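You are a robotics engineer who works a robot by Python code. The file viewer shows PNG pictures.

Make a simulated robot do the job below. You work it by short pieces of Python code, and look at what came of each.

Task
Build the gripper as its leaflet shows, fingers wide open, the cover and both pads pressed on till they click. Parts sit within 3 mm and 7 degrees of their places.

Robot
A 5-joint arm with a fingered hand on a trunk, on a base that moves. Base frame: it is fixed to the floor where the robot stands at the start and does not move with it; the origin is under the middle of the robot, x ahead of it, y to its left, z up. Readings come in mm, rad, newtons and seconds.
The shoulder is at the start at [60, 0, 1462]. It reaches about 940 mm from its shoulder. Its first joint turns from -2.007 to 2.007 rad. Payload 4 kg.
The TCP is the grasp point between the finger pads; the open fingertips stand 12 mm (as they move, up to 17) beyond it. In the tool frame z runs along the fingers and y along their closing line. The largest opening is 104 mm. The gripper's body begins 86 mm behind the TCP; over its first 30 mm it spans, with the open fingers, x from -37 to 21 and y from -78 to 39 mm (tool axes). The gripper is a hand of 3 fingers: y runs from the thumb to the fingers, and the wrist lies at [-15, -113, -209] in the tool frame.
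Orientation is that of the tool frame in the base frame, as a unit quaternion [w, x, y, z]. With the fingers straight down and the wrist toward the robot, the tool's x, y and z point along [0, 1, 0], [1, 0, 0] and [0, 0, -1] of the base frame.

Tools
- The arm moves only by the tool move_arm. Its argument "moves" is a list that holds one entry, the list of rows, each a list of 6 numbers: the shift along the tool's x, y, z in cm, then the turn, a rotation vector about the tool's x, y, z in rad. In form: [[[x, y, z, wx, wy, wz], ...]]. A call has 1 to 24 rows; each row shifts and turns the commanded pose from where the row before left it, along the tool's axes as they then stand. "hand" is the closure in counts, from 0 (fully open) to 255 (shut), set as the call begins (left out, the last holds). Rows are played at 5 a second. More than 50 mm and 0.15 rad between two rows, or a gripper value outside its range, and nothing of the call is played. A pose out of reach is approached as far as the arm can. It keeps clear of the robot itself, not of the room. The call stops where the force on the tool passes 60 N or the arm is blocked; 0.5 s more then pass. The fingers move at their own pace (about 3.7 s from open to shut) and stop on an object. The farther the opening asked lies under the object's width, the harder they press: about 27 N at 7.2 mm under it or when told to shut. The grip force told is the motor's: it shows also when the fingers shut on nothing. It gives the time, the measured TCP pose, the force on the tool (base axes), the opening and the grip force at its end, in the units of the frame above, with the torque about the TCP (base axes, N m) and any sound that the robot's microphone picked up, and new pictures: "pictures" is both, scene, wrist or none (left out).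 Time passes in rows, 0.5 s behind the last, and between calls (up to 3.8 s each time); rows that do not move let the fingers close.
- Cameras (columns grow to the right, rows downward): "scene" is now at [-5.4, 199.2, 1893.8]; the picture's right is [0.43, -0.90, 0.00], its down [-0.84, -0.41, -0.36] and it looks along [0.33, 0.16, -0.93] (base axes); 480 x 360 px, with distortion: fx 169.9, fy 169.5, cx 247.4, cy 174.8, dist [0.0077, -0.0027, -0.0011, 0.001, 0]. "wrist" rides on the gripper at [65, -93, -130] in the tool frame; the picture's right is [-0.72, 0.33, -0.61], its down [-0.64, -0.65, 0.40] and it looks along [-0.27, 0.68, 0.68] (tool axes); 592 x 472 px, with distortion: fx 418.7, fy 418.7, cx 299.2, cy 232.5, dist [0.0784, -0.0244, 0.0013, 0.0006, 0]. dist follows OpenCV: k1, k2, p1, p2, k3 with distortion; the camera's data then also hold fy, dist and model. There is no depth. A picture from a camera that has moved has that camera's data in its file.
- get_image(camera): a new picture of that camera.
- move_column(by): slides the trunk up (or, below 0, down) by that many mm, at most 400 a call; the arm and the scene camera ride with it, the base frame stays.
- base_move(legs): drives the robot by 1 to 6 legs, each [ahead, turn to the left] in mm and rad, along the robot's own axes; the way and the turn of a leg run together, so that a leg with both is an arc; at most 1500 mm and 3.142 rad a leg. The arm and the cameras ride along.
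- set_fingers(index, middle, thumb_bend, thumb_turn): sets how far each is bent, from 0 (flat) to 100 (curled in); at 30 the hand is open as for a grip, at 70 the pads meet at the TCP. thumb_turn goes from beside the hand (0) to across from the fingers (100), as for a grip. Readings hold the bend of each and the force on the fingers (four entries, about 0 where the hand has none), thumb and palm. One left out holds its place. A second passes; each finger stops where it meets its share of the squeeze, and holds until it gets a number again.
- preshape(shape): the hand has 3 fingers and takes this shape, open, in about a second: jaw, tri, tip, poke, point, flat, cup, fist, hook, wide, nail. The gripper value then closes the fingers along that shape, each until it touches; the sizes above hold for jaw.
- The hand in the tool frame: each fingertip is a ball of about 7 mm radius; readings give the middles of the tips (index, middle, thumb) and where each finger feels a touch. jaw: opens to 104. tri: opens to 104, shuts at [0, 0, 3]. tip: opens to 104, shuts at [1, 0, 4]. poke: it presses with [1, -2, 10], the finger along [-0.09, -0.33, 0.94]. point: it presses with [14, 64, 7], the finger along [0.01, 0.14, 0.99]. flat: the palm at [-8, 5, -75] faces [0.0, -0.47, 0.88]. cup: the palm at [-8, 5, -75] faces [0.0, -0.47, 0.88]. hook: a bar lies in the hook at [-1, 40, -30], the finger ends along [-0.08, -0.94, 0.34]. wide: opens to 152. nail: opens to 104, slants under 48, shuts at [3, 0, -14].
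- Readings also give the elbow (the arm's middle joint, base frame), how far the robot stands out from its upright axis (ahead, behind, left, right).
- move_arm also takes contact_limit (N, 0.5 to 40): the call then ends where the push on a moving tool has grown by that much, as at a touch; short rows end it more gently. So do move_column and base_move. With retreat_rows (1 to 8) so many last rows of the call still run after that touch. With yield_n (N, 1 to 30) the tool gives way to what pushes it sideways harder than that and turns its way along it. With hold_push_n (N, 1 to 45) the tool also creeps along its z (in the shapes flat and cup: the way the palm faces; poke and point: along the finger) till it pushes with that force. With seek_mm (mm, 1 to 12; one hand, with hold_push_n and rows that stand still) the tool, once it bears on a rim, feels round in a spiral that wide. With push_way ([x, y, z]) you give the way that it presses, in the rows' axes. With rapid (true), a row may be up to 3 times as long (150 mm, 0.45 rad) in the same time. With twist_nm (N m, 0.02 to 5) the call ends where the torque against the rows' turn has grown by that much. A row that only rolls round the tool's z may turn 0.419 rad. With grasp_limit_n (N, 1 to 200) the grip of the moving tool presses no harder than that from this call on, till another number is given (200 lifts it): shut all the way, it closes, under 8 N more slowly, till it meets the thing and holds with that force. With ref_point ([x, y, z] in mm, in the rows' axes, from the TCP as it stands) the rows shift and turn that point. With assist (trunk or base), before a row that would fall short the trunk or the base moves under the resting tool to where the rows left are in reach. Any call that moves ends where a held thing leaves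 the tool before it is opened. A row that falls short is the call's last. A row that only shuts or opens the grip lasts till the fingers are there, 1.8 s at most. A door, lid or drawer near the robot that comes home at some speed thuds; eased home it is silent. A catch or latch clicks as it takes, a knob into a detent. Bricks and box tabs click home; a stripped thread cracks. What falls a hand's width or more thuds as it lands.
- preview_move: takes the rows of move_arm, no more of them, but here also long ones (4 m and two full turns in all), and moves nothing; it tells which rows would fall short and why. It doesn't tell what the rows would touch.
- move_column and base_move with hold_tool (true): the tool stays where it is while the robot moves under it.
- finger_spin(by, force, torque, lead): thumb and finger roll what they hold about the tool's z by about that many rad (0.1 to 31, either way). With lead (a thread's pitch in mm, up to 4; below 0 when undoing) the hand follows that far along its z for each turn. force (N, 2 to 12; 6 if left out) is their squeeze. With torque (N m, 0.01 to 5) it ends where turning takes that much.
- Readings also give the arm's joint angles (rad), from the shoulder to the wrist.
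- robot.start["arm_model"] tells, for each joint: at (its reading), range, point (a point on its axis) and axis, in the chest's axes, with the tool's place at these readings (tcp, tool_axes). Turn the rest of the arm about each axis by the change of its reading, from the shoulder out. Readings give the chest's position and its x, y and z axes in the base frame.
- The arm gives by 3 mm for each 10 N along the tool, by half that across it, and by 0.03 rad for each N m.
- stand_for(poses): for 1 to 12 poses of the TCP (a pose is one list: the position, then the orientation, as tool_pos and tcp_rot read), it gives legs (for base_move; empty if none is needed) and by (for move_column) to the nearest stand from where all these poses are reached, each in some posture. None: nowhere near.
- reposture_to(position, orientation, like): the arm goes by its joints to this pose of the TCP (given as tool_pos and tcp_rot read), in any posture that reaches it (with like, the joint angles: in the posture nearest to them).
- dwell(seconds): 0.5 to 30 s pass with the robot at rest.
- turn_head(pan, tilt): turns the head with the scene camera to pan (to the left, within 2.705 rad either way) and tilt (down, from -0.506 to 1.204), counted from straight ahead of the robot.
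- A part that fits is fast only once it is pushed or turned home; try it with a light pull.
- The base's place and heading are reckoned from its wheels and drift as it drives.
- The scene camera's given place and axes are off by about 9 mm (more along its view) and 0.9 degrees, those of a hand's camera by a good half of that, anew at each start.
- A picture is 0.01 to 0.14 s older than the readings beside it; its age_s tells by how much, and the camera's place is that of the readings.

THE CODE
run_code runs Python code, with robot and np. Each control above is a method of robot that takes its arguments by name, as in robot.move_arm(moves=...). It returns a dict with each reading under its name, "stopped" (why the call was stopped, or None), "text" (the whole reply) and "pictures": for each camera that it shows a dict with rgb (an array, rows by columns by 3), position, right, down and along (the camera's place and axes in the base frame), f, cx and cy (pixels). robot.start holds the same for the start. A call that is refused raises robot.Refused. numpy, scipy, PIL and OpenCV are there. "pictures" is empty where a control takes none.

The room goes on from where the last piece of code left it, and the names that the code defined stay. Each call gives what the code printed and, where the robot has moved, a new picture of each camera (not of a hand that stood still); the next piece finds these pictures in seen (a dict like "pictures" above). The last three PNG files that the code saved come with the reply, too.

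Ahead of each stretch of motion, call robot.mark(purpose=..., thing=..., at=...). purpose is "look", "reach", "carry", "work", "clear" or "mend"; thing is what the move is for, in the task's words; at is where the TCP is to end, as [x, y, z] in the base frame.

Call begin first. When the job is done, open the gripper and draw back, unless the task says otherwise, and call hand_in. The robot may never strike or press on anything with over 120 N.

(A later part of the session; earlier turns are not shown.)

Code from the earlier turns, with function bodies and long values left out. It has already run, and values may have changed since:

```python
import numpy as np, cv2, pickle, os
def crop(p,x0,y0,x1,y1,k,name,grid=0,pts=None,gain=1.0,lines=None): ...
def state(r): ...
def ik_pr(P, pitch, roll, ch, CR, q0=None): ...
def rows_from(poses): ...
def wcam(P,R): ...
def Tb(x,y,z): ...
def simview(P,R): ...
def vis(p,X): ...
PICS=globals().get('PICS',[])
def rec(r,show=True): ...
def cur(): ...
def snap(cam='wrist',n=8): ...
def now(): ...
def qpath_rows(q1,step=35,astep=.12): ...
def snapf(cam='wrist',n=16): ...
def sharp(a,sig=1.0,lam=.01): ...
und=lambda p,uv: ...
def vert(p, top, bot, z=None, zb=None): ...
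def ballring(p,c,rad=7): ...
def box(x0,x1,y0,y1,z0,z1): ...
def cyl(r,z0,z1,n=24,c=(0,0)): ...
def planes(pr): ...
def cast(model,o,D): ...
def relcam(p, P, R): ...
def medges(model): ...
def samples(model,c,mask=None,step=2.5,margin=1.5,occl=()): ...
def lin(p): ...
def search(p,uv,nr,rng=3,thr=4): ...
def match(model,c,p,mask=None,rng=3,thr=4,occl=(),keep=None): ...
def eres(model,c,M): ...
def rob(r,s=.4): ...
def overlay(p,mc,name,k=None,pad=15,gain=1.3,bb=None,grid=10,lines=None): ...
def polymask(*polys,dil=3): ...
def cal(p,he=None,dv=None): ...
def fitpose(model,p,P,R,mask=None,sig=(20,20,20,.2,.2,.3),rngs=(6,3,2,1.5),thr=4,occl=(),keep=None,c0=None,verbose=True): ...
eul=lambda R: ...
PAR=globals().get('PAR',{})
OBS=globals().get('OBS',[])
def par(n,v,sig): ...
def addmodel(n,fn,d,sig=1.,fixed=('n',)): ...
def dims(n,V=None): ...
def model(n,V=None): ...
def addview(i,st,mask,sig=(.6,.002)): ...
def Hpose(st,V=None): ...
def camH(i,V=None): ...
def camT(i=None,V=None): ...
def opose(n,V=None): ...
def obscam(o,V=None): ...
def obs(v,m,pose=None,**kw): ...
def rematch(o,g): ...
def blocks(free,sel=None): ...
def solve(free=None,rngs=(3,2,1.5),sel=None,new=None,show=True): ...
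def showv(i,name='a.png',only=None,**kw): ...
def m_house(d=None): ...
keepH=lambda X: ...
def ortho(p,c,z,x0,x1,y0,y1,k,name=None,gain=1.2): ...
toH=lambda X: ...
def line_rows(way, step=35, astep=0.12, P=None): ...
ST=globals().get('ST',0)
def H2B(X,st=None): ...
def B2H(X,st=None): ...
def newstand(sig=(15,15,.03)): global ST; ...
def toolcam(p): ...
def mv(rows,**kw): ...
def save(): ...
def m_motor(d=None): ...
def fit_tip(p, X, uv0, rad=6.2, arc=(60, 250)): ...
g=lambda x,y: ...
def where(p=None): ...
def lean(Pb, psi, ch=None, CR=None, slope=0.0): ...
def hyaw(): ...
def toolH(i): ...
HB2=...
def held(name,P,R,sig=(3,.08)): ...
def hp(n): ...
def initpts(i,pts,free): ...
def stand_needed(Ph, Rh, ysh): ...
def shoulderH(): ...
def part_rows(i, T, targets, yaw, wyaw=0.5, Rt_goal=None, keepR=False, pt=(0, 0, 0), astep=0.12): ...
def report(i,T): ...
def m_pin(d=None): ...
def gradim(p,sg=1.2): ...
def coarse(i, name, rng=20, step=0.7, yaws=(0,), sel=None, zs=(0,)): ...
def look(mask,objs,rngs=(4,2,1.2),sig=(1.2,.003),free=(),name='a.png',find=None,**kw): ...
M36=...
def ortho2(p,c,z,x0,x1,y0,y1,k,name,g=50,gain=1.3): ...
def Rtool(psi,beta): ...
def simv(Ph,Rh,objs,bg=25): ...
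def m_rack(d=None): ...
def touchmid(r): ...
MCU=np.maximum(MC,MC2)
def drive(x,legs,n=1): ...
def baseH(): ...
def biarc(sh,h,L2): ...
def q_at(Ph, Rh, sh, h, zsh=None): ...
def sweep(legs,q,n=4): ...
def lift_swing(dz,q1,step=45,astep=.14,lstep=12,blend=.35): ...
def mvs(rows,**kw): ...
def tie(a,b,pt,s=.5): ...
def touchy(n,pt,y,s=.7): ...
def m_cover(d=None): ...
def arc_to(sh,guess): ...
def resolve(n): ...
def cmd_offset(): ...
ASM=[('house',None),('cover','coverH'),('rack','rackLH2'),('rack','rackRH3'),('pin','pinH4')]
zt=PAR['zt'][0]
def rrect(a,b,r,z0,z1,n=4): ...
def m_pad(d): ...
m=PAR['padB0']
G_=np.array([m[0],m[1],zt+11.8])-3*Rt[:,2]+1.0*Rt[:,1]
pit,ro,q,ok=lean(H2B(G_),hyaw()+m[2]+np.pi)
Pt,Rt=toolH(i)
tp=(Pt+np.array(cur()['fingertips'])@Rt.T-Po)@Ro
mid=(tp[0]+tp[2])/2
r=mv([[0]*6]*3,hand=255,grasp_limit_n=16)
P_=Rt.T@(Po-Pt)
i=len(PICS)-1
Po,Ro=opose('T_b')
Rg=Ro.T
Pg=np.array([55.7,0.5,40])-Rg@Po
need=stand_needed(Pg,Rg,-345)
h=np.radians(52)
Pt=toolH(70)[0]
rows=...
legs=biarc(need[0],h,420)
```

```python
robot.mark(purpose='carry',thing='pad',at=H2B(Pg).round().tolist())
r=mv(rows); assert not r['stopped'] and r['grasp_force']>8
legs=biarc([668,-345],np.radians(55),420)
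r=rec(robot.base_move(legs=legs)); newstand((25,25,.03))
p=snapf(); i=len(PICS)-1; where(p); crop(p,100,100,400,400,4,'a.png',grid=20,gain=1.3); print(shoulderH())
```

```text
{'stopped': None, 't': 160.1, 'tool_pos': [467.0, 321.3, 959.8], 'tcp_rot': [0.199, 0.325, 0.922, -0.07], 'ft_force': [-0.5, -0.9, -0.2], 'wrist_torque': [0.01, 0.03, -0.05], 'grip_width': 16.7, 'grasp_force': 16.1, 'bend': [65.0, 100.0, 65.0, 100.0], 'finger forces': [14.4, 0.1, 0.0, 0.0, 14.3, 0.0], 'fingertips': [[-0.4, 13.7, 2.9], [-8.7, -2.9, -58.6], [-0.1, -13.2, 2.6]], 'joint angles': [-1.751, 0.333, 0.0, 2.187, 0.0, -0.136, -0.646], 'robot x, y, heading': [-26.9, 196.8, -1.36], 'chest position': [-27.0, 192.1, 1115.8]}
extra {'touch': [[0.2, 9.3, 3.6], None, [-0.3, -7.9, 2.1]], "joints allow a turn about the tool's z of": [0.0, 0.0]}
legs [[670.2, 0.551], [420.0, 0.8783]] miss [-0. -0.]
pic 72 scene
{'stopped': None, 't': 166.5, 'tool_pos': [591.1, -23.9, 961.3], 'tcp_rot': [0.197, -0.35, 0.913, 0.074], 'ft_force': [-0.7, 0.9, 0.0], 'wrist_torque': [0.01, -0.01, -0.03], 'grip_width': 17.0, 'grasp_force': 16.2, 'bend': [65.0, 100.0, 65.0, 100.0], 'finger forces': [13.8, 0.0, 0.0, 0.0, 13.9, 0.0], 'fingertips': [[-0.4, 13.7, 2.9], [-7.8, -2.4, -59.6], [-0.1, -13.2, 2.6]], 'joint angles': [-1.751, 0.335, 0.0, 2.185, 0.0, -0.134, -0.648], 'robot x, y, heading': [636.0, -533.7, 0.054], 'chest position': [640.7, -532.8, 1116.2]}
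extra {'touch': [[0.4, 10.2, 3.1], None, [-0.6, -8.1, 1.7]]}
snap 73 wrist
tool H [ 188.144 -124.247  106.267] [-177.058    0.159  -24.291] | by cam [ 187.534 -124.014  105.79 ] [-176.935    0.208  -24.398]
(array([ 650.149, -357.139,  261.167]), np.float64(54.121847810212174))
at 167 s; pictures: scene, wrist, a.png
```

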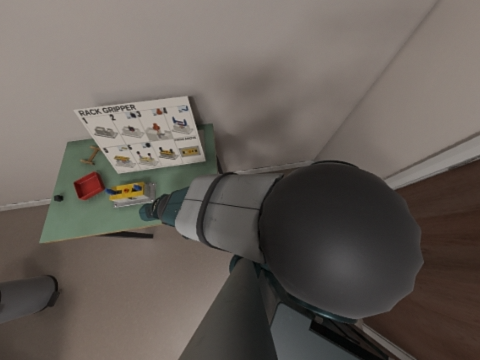

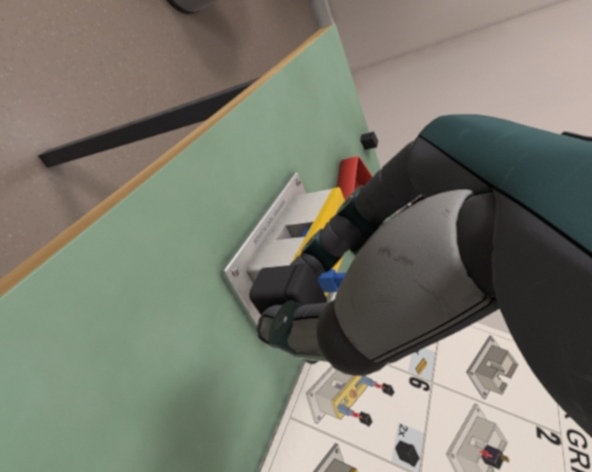

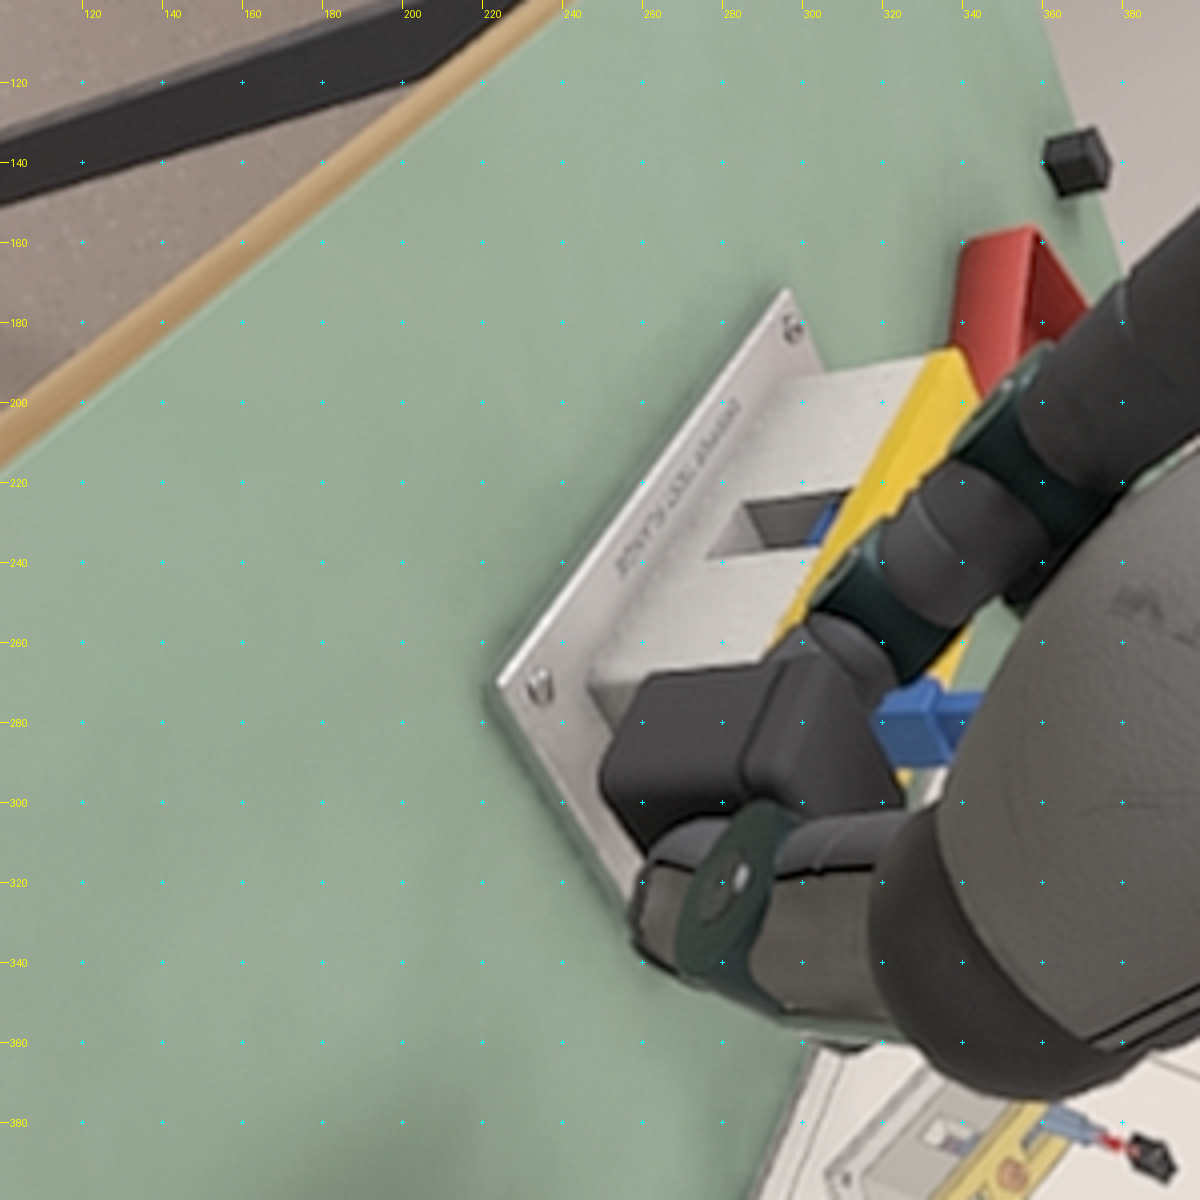

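```python
MP=polymask(HB2,[(335,298),(290,298),(272,303),(257,320),(256,338),(295,356),(312,365),(330,360)],dil=1)
addview(73,ST,MP,sig=(1.2,.003)); held('T_b2',*opose('T_b'),sig=(.7,.025)); tie('T_b','T_b2',(0,0,11),.5); touchy('T_b2',(0,0,11),.9)
objs=[('pad','T_b2')]+ASM
for m_,n_ in objs: obs(73,m_,n_,occl=[o for o in objs if o!=(m_,n_)],**(dict(keep=keepH) if m_=='house' else {}))
solve(['T_b2'],rngs=(3,2,1.2))
d=dims('house'); pa=PAR['padA0']
initpts(73,[((d['n0'],-d['Wo'],-d['nd']),(284.8,224.5)),((d['n1'],-d['Wo'],-d['nd']),(275.3,239.2)),((pa[0],pa[1],zt+11),(368.8,139.8))],['st%d'%ST,'dv73']); obs(73,'pad','padA0')
solve(['st%d'%ST,'dv73'],rngs=(3,2,1.2)); report(73,'T_b2'); print(shoulderH()); showv(73,'b.png',k=4,grid=20)
rp=PAR['rackRH3']
rows=part_rows(73,'T_b2',[((rp[0]+14,rp[1]-10,72),30),((rp[0],rp[1],60),11)],0,wyaw=.4)
r=mv(rows)
held('T_b3',*opose('T_b2'),sig=(.7,.025)); tie('T_b2','T_b3',(0,0,11),.5); touchy('T_b3',(0,0,11),touchmid(r)[1])
i=look(MP,[('pad','T_b3')]+ASM,free=['T_b3'],find=8,k=4); report(i,'T_b3')
```

```text
T_b2 [ 5.525  0.551 11.803] [ 0.29 -0.36 -0.29] +- [0.19 0.27 0.29] [0.89 0.77 1.05]
[(73, 'pad', 54, 0.16)]
init res [[0.1, -0.2], [-0.1, 0.2], [-0.0, 0.0]]
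st10 [558.945 213.376] -51.3 +- [1.75 1.95] 0.2
dv73 [ 0.024 -0.03   0.419] [0.02 0.04 0.01] +- [1.2  1.2  0.99] [0.09 0.14 0.17]
[(73, 'house', 38, 0.4), (73, 'cover', 58, 0.22), (73, 'rack', 1, 0.02), (73, 'rack', 27, 0.46), (73, 'pad', 27, 0.17)]
he [-0.704  6.338 -8.473] [ 0.284  0.2   -0.36 ] dv [ 0.024 -0.03   0.419] tool [ 204.622 -123.094  106.244] 
part in H [ 204.12  -123.283   93.212] [ 3.701 -0.964  0.711] [('pad', 54, 0.16), ('house', 38, 0.4), ('cover', 58, 0.22), ('rack', 1, 0.02), ('rack', 27, 0.46), ('pad', 27, 0.17)]
(array([ 668.359, -354.01 ,  261.167]), np.float64(54.389271849089475))
part will stand at [-1.233 -0.107  0.198] tool [56.83   0.614 73.022]
{'stopped': None, 't': 168.6, 'tool_pos': [597.0, 170.0, 925.9], 'tcp_rot': [0.196, -0.312, 0.927, 0.072], 'ft_force': [-0.6, -0.2, -1.3], 'wrist_torque': [0.02, 0.06, 0.01], 'grip_width': 17.0, 'grasp_force': 16.5, 'bend': [65.0, 100.0, 65.0, 100.0], 'finger forces': [13.8, 0.1, 0.0, 0.1, 13.8, 0.1], 'fingertips': [[-0.4, 13.7, 2.9], [-7.8, -2.4, -59.6], [-0.1, -13.2, 2.6]], 'joint angles': [-1.679, 0.822, 0.0, 1.44, 0.0, 0.117, -0.632], 'robot x, y, heading': [636.0, -533.7, 0.054], 'chest position': [640.8, -532.9, 1116.2]}
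extra {'touch': [[0.5, 9.7, 2.2], None, [-0.1, -7.8, 1.8]], "joints allow a turn about the tool's z of": [0.0, 0.0]}
snap 74 wrist
tool H [57.646  2.574 70.867] [178.635  -0.641 -24.093] | by cam [57.02   0.256 71.946] [178.67   -0.529 -24.123]
coarse dv74 [11310.45     0.8      2.4      0.       0.  ]
he [-0.704  6.338 -8.473] [ 0.284  0.2   -0.36 ] dv [1.478 1.491 1.614] tool [56.588  1.914 73.248] 
part in H [55.865  1.567 60.098] [-1.05  -0.21   0.163] [('pad', 55, 0.1), ('house', 101, 0.41), ('cover', 395, 0.21), ('rack', 77, 0.58), ('rack', 107, 0.27), ('pin', 69, 0.31)]
at 169 s; pictures: scene, wrist, b.png, a.png
```

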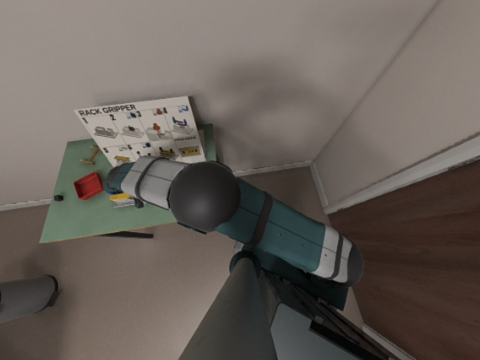

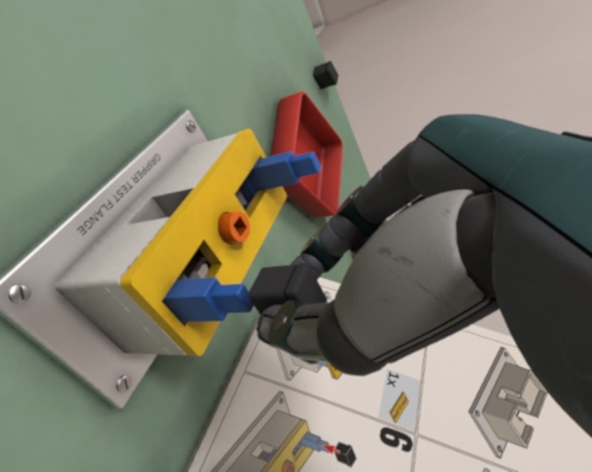

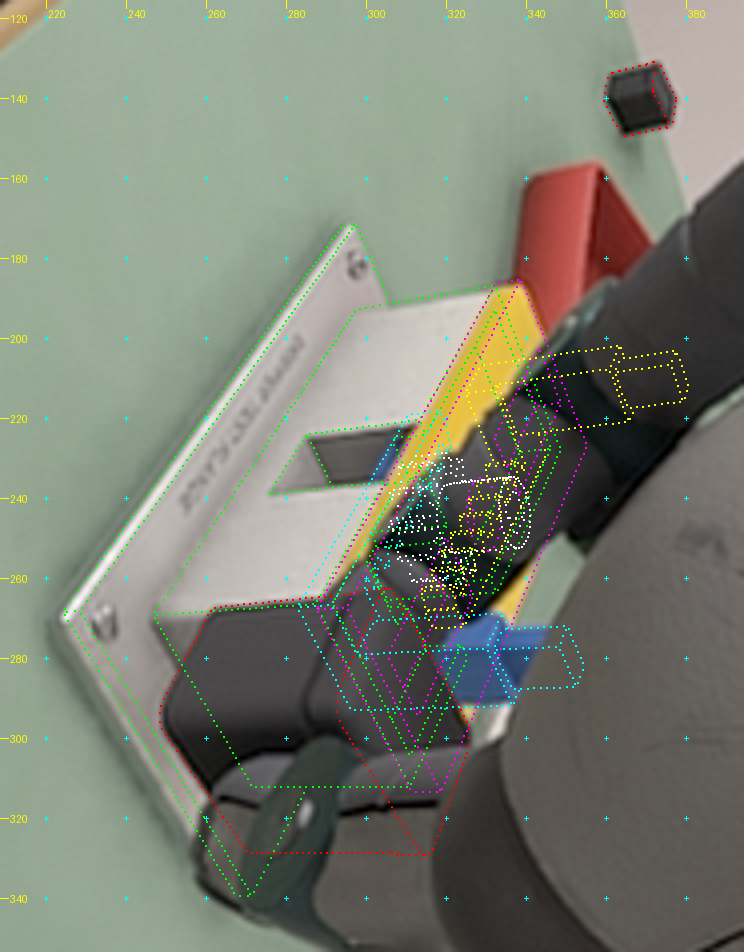

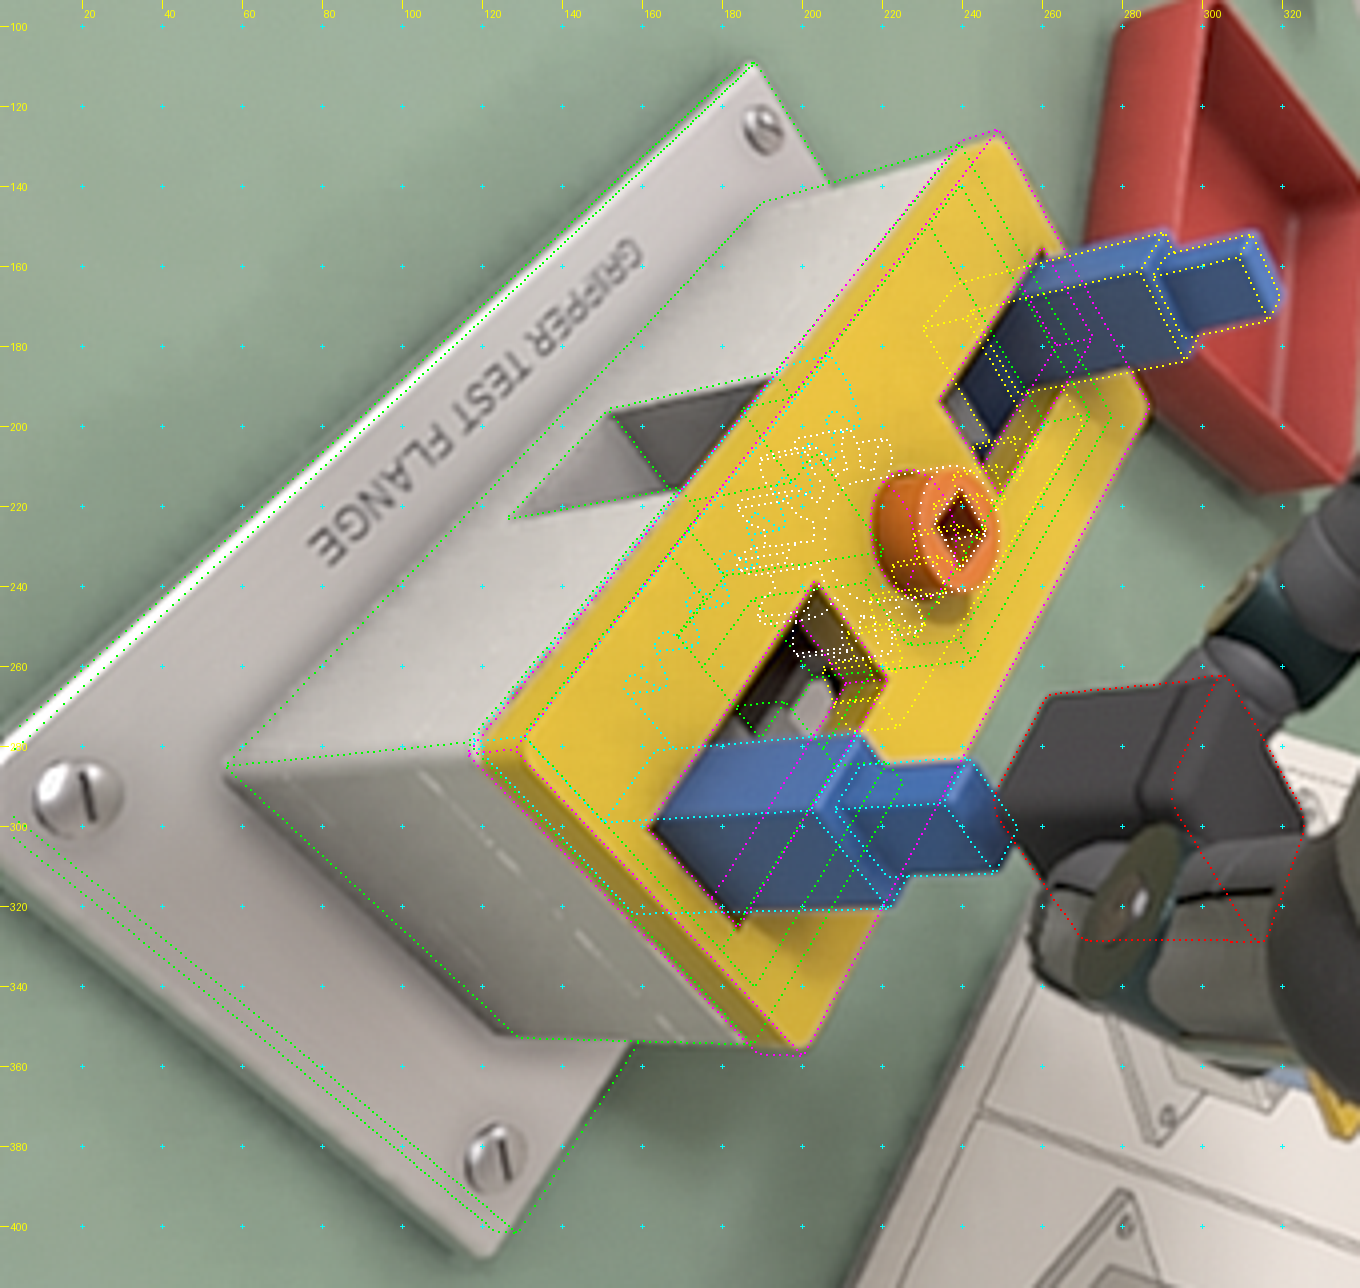

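```python
import inspect
import time
t0=time.time()
print([(o['v'],o['m'],o.get('p',o.get('pose'))) for o in OBS[-14:]])
print(OBS[-1].keys())
resolve(12)
print(time.time()-t0)
for n in ['T_b3','rackRH3','rackLH2','pinH4','coverH']:
    print(n, np.round(PAR[n],3))
report(74,'T_b3')
showv(74,name='a.png')
```

```text
[(71, 'pad', 'T_b'), (73, 'pad', 'T_b2'), (73, 'house', None), (73, 'cover', 'coverH'), (73, 'rack', 'rackLH2'), (73, 'rack', 'rackRH3'), (73, 'pin', 'pinH4'), (73, 'pad', 'padA0'), (74, 'pad', 'T_b3'), (74, 'house', None), (74, 'cover', 'coverH'), (74, 'rack', 'rackLH2'), (74, 'rack', 'rackRH3'), (74, 'pin', 'pinH4')]
dict_keys(['v', 'm', 'pose', 'occl', 'M', 'g'])
66.95245504379272
T_b3 [ 5.545  0.625 11.894  0.001  0.001  0.003]
rackRH3 [55.702  0.016 -9.969  3.146]
rackLH2 [-54.991   0.147  -9.96   -0.015]
pinH4 [  0.702  -0.053 -10.125  -0.046]
coverH [0.093 0.263 0.277 0.007]
he [-0.627  6.549 -8.343] [ 0.328  0.187 -0.405] dv [0.21  0.352 1.492] tool [56.325  1.345 73.297] 
part in H [55.569  1.14  60.182] [-1.312 -0.235  0.264] [('pad', 56, 0.08), ('house', 106, 0.27), ('cover', 398, 0.2), ('rack', 86, 0.23), ('rack', 111, 0.18), ('pin', 69, 0.22)]
at 169 s; pictures: a.png
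```

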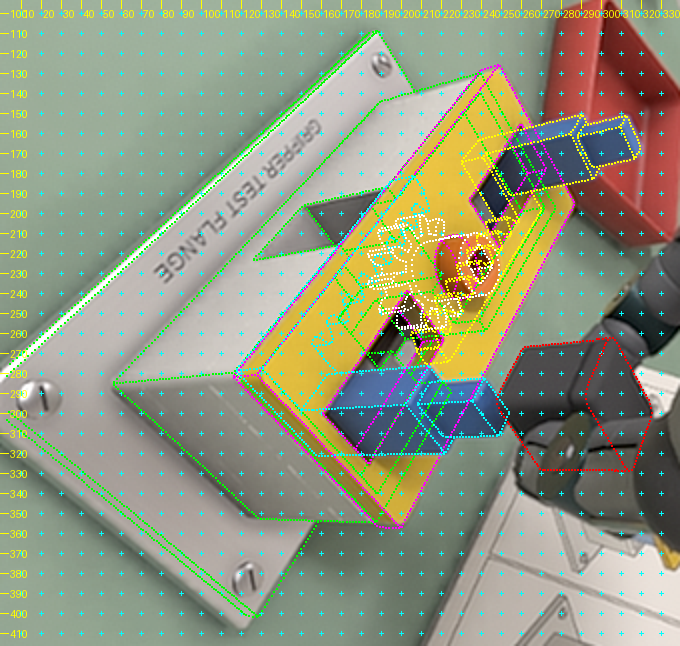

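```python
m=model('rack'); print(type(m), m.keys() if hasattr(m,'keys') else len(m))
try:
    for k in m: print(k, np.array(m[k]).shape if not isinstance(m[k],list) else len(m[k]))
except Exception as e: print(e)
print({k:np.round(v,2) for k,v in PAR.items() if k in ('rack','pad','rackdim','paddim','d_rack','d_pad')})
print([k for k in PAR if not k.startswith('dv') and not k.startswith('T_')])
print(cmd_offset())
rows=part_rows(74,'T_b3',[((55.7,0.05,51.3),4)],0.0,wyaw=0.0,keepR=False)
print(np.round(rows,4))
```

```text
<class 'list'> 12
list indices must be integers or slices, not tuple
{'d_rack': array([ 5.87,  8.76, 42.94,  3.34,  6.  , 58.83,  9.29, 23.94, 17.96, 13.06, 70.83,  8.08, 12.92,  7.83,  2.59,  0.66]), 'd_pad': array([ 8.74, 11.74, 22.12,  0.24,  3.79,  2.49])}
['he', 'zh', 'zt', 'st0', 'd_house', 'd_motor', 'd_pin', 'd_rack', 'motor0', 'rackR0', 'pin0', 'st1', 'motor1', 'st2', 'motorH', 'st3', 'pinH', 'st4', 'st5', 'rackRH', 'pinH2', 'rackL0', 'st6', 'st7', 'rackLH', 'rackRH2', 'pinH3', 'd_cover', 'd_pad', 'cover0', 'padA0', 'padB0', 'st8', 'st9', 'coverH', 'rackLH2', 'rackRH3', 'pinH4', 'st10']
[-0.659 -1.407  1.516]
part will stand at [-1.632  0.    -0.   ] tool [56.512  0.309 64.41 ]
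[[ 0.152 -0.01   0.256 -0.001  0.002  0.002]
 [ 0.152 -0.011  0.257 -0.001  0.002  0.002]
 [ 0.151 -0.011  0.257 -0.001  0.002  0.002]]
at 169 s; pictures: scene, wrist
```

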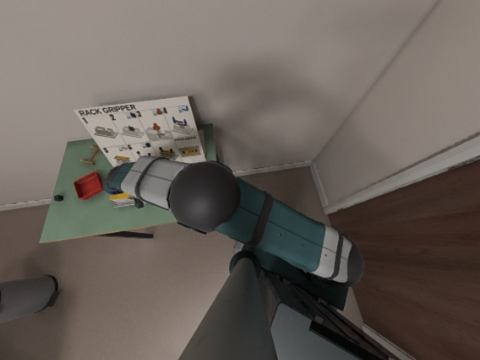

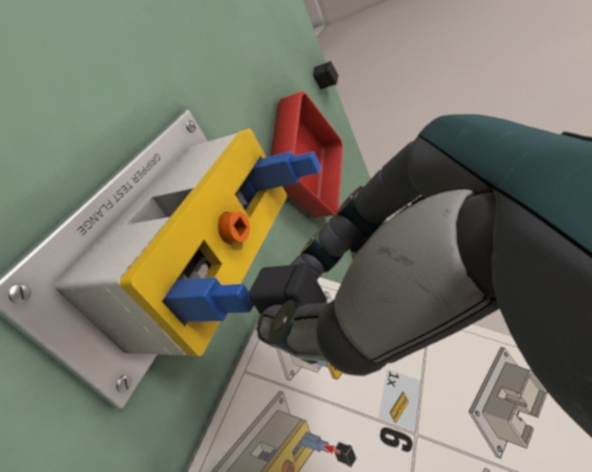

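```python
r=mv(rows)
print(r['text'][:900])
held('T_b4',*opose('T_b3'),sig=(.7,.025)); tie('T_b3','T_b4',(0,0,11),.5); touchy('T_b4',(0,0,11),touchmid(r)[1])
i=look(MP,[('pad','T_b4')]+ASM,free=['T_b4'],find=4,k=4); report(i,'T_b4'); print(i)
```

```text
{'stopped': None, 't': 169.4, 'tool_pos': [594.7, 169.6, 917.4], 'tcp_rot': [0.192, -0.307, 0.929, 0.071], 'ft_force': [0.6, 0.1, -0.4], 'wrist_torque': [0.02, 0.0, 0.0], 'grip_width': 17.0, 'grasp_force': 15.7, 'bend': [65.0, 100.0, 65.0, 100.0], 'finger forces': [13.9, 0.0, 0.1, 0.0, 13.8, 0.0], 'fingertips': [[-0.4, 13.7, 2.9], [-7.8, -2.4, -59.6], [-0.1, -13.2, 2.6]], 'joint angles': [-1.681, 0.834, 0.0, 1.442, 0.0, 0.103, -0.618], 'robot x, y, heading': [636.0, -533.7, 0.054], 'chest position': [640.8, -532.7, 1116.1]}
extra {'touch': [[-0.2, 9.6, 3.9], None, [-0.4, -7.8, 1.1]], "joints allow a turn about the tool's z of": [0.0, 0.0]}
t: 169.4
tool_pos: [594.7, 169.6, 917.4]
tcp_rot: [0.192, -0.307, 0.929, 0.071]
ft_force: [0.6, 0.1, -0.4]
wrist_torque: [0.02, 0.0, 0.0]
grip_width: 17.0
grasp_force: 15.7
shape: tip
bend: [65.0, 100.0, 65.0, 100.0]
finger forces: [13.9, 0.0, 0.1, 0.0, 13.8, 0.0]
fingertips: [[-0.4, 13.7, 2.9], [-7.8, -2.4, -59.6], [-0.1, -13.2, 2.6]]
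touch: [[-0.2, 9.6, 3.9], -, [-0.4, -7.8, 1.1]]
joint angles: [-1.681, 0.834, 0.0, 1.442, 0.0, 0.103, -0.618]
elbow: [655.4, -258.9, 1317.9]
joints allow a turn about the tool's z of: [0.0, 0.0]
trunk travel left (down, up): [-629.0, 361.0]
robot x, y, heading: [636.0, -533.7, 0.054]
stands out: [286.0, 286.0, 734.0, 326.0]
chest position: [640.8, -532.7, 1116.1]
chest axes: [[0.9986, 0.0522, 0.0], [-0.0522, 0.9986, -0.0004], [-0.0001, 0.0004, 1.0]]
head pan, tilt: [0.45, 1.201]
snap 75 wrist
tool H [56.012  1.416 62.4  ] [177.901  -0.805 -23.621] | by cam [56.951  0.61  63.211] [177.956  -0.802 -23.5  ]
coarse dv75 [11459.28    -1.6      0.8      0.       0.  ]
he [-0.627  6.549 -8.343] [ 0.328  0.187 -0.405] dv [-0.801  0.026  1.231] tool [56.34  -0.33  64.134] 
part in H [55.563 -0.651 51.025] [-1.895 -0.09  -0.385] [('pad', 50, 0.14), ('house', 105, 0.28), ('cover', 383, 0.2), ('rack', 100, 0.27), ('rack', 94, 0.23), ('pin', 71, 0.22)]
75
at 169 s; pictures: scene, wrist, a.png
```

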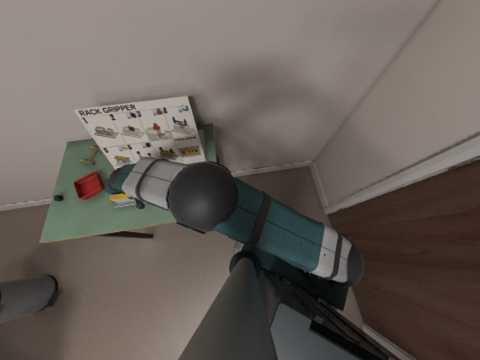

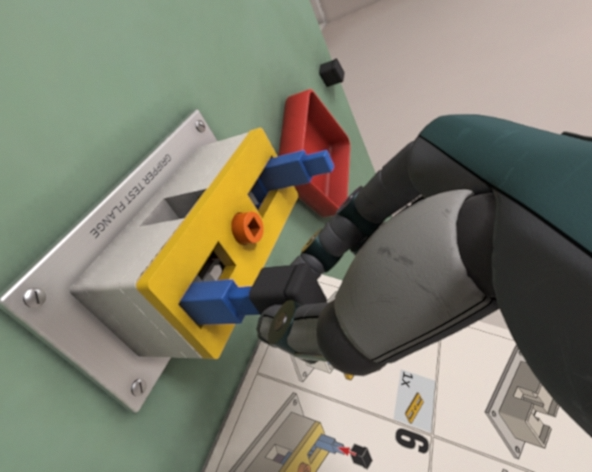

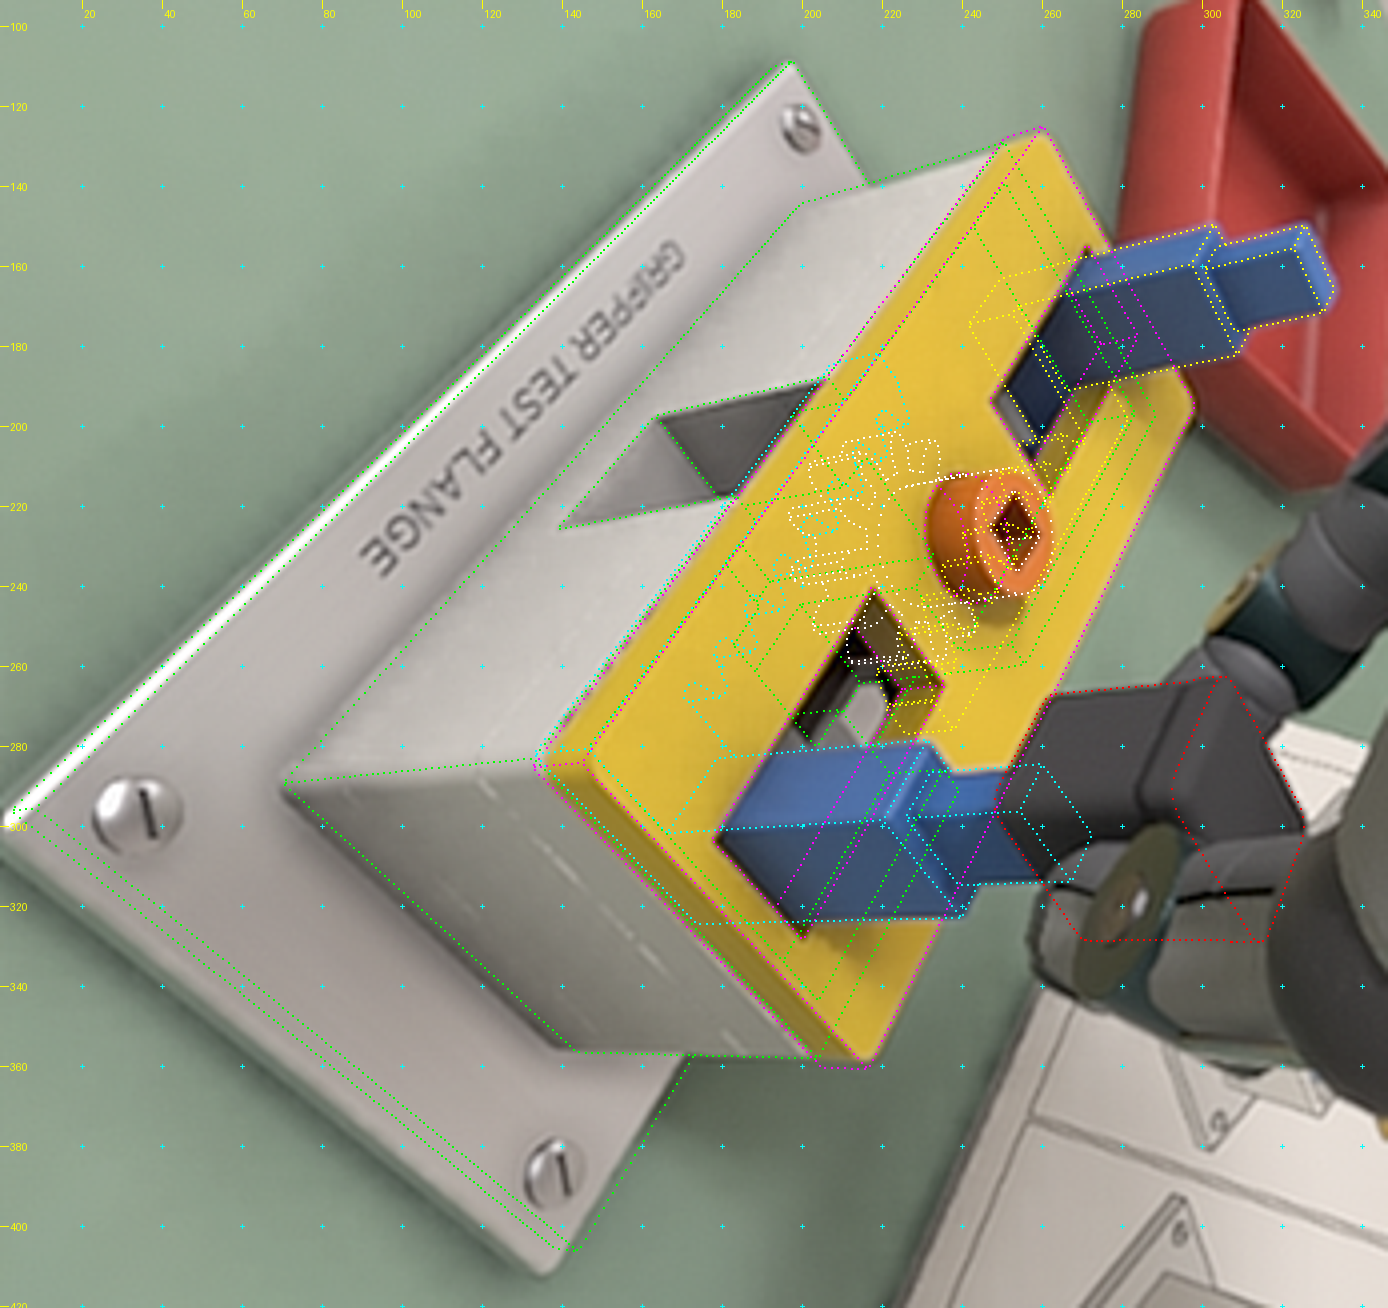

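```python
rows=part_rows(75,'T_b4',[((55.7,-0.1,49.6),2),((55.7,-0.1,35.5),1.2)],0.0,wyaw=0.0,keepR=False)
print(len(rows))
r=mv(rows,contact_limit=2.5)
print([l for l in r['text'].split('\n') if 'heard' in l or 'stop' in l])
held('T_b5',*opose('T_b4'),sig=(.7,.025)); tie('T_b4','T_b5',(0,0,11),.5); touchy('T_b5',(0,0,11),touchmid(r)[1])
i=look(MP,[('pad','T_b5')]+ASM,free=['T_b5'],find=4,k=4); report(i,'T_b5'); print(i)
```

```text
part will stand at [-1.598 -0.     0.   ] tool [56.494  0.136 48.61 ]
13
{'stopped': None, 't': 172.5, 'tool_pos': [594.6, 168.5, 904.3], 'tcp_rot': [0.194, -0.308, 0.928, 0.077], 'ft_force': [-0.1, 1.1, -0.2], 'wrist_torque': [-0.04, 0.0, -0.01], 'grip_width': 17.3, 'grasp_force': 16.0, 'bend': [65.0, 100.0, 64.0, 100.0], 'finger forces': [14.0, 0.0, 0.0, 0.0, 14.0, 0.1], 'fingertips': [[-0.4, 13.7, 2.9], [-7.8, -2.4, -59.6], [-0.1, -13.2, 2.6]], 'joint angles': [-1.679, 0.859, 0.0, 1.454, 0.0, 0.058, -0.621], 'robot x, y, heading': [636.0, -533.7, 0.054], 'chest position': [640.8, -532.8, 1116.2]}
extra {'touch': [[0.1, 9.8, 2.8], None, [-0.1, -8.3, 2.0]], "joints allow a turn about the tool's z of": [0.0, 0.0]}
[]
snap 76 wrist
tool H [56.806  0.649 49.3  ] [178.167  -1.342 -24.065] | by cam [58.351  1.914 48.017] [178.084  -1.173 -24.008]
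coarse dv76 [11110.49    -3.2      0.8      0.       0.  ]
he [-0.627  6.549 -8.343] [ 0.328  0.187 -0.405] dv [-2.244 -0.158  1.095] tool [56.938 -0.213 48.906] 
part in H [56.255 -0.077 36.056] [-1.41  -0.347  0.612] [('pad', 49, 0.07), ('house', 112, 0.24), ('cover', 379, 0.19), ('rack', 113, 0.35), ('rack', 56, 0.13), ('pin', 74, 0.31)]
76
at 173 s; pictures: scene, wrist, a.png
```

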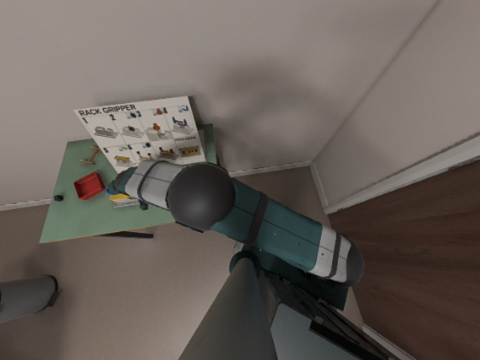

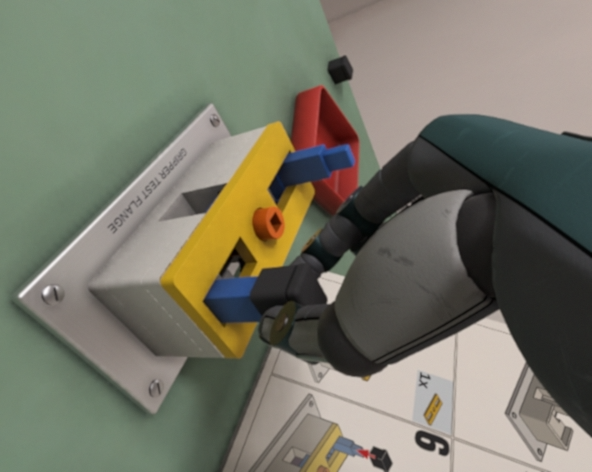

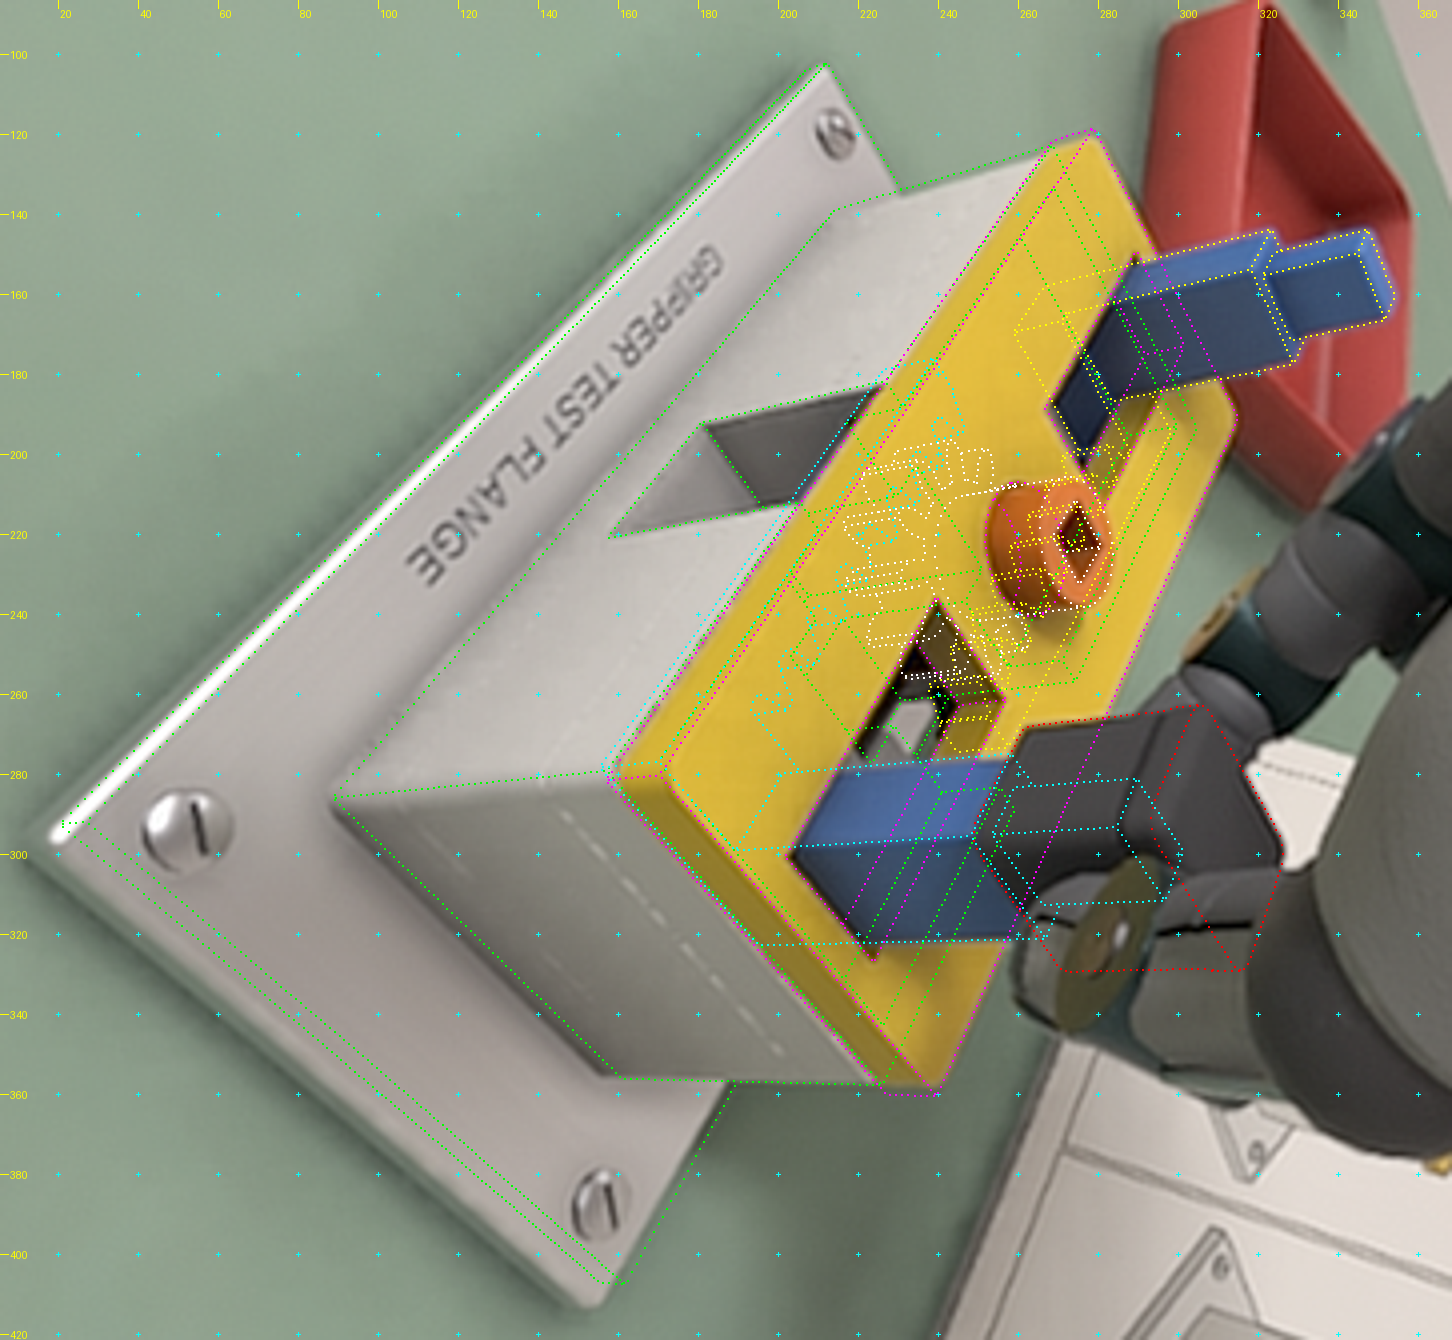

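```python
P,R,q,ch,CR=now()
robot.mark(purpose='work',thing='pad',at=[float(x) for x in P+np.array([0,0,-4])])
dn=R.T@np.array([0,0,-1.0])
rows=[list(dn*0.07)+[0,0,0] for _ in range(11)]
r=mv(rows,contact_limit=12,grasp_limit_n=24,hand=255)
print(r['text'])
```

```text
{'stopped': None, 't': 174.9, 'tool_pos': [594.7, 167.2, 901.3], 'tcp_rot': [0.194, -0.308, 0.928, 0.077], 'ft_force': [1.7, -0.8, 10.1], 'wrist_torque': [0.03, 0.01, -0.04], 'grip_width': 15.7, 'grasp_force': 24.0, 'bend': [65.0, 100.0, 65.0, 100.0], 'finger forces': [21.6, 0.0, 0.0, 0.0, 23.0, 0.0], 'fingertips': [[1.3, 13.8, 3.4], [-7.8, -2.4, -59.6], [-0.1, -13.2, 2.6]], 'joint angles': [-1.681, 0.867, 0.0, 1.447, 0.0, 0.054, -0.623], 'robot x, y, heading': [636.0, -533.7, 0.054], 'chest position': [641.7, -533.6, 1115.6]}
extra {'touch': [[0.1, 10.4, 2.7], None, [0.1, -7.2, 1.6]], "joints allow a turn about the tool's z of": [0.0, 0.0], 'heard': 'snap'}
t: 174.9
tool_pos: [594.7, 167.2, 901.3]
tcp_rot: [0.194, -0.308, 0.928, 0.077]
ft_force: [1.7, -0.8, 10.1]
wrist_torque: [0.03, 0.01, -0.04]
grip_width: 15.7
grasp_force: 24.0
shape: tip
bend: [65.0, 100.0, 65.0, 100.0]
finger forces: [21.6, 0.0, 0.0, 0.0, 23.0, 0.0]
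fingertips: [[1.3, 13.8, 3.4], [-7.8, -2.4, -59.6], [-0.1, -13.2, 2.6]]
touch: [[0.1, 10.4, 2.7], -, [0.1, -7.2, 1.6]]
joint angles: [-1.681, 0.867, 0.0, 1.447, 0.0, 0.054, -0.623]
elbow: [654.8, -250.2, 1308.6]
joints allow a turn about the tool's z of: [0.0, 0.0]
trunk travel left (down, up): [-629.0, 361.0]
robot x, y, heading: [636.0, -533.7, 0.054]
stands out: [286.0, 286.0, 734.0, 326.0]
chest position: [641.7, -533.6, 1115.6]
chest axes: [[0.9986, 0.0521, -0.0002], [-0.0521, 0.9986, 0.0007], [0.0002, -0.0006, 1.0]]
head pan, tilt: [0.45, 1.201]
heard: snap
at 175 s; pictures: scene, wrist
```

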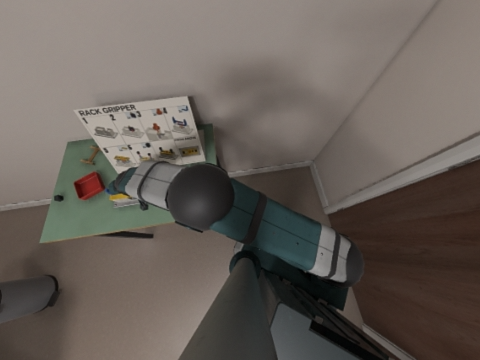

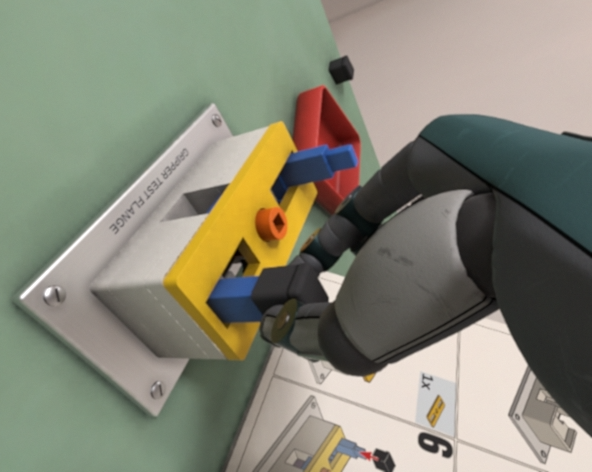

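```python
held('T_b6',*opose('T_b5'),sig=(1.0,.035)); tie('T_b5','T_b6',(0,0,11),.8); touchy('T_b6',(0,0,11),touchmid(r)[1])
i=look(MP,[('pad','T_b6')]+ASM,free=['T_b6'],find=4,k=4); report(i,'T_b6'); print(i)
print(cmd_offset())
```

```text
snap 77 wrist
tool H [57.881 -0.089 46.3  ] [178.167  -1.342 -24.065] | by cam [56.464  0.867 45.248] [178.144  -1.321 -24.001]
coarse dv77 [10862.3    -1.6     0.8     0.      0. ]
he [-0.627  6.549 -8.343] [ 0.328  0.187 -0.405] dv [-0.305 -0.39   1.514] tool [56.258 -0.062 46.558] 
part in H [55.22   0.267 34.145] [-0.369 -0.508  0.779] [('pad', 48, 0.07), ('house', 119, 0.3), ('cover', 376, 0.22), ('rack', 115, 0.36), ('rack', 45, 0.75), ('pin', 74, 0.3)]
77
[ 0.577  1.11  -6.159]
at 175 s; pictures: scene, wrist, a.png
```

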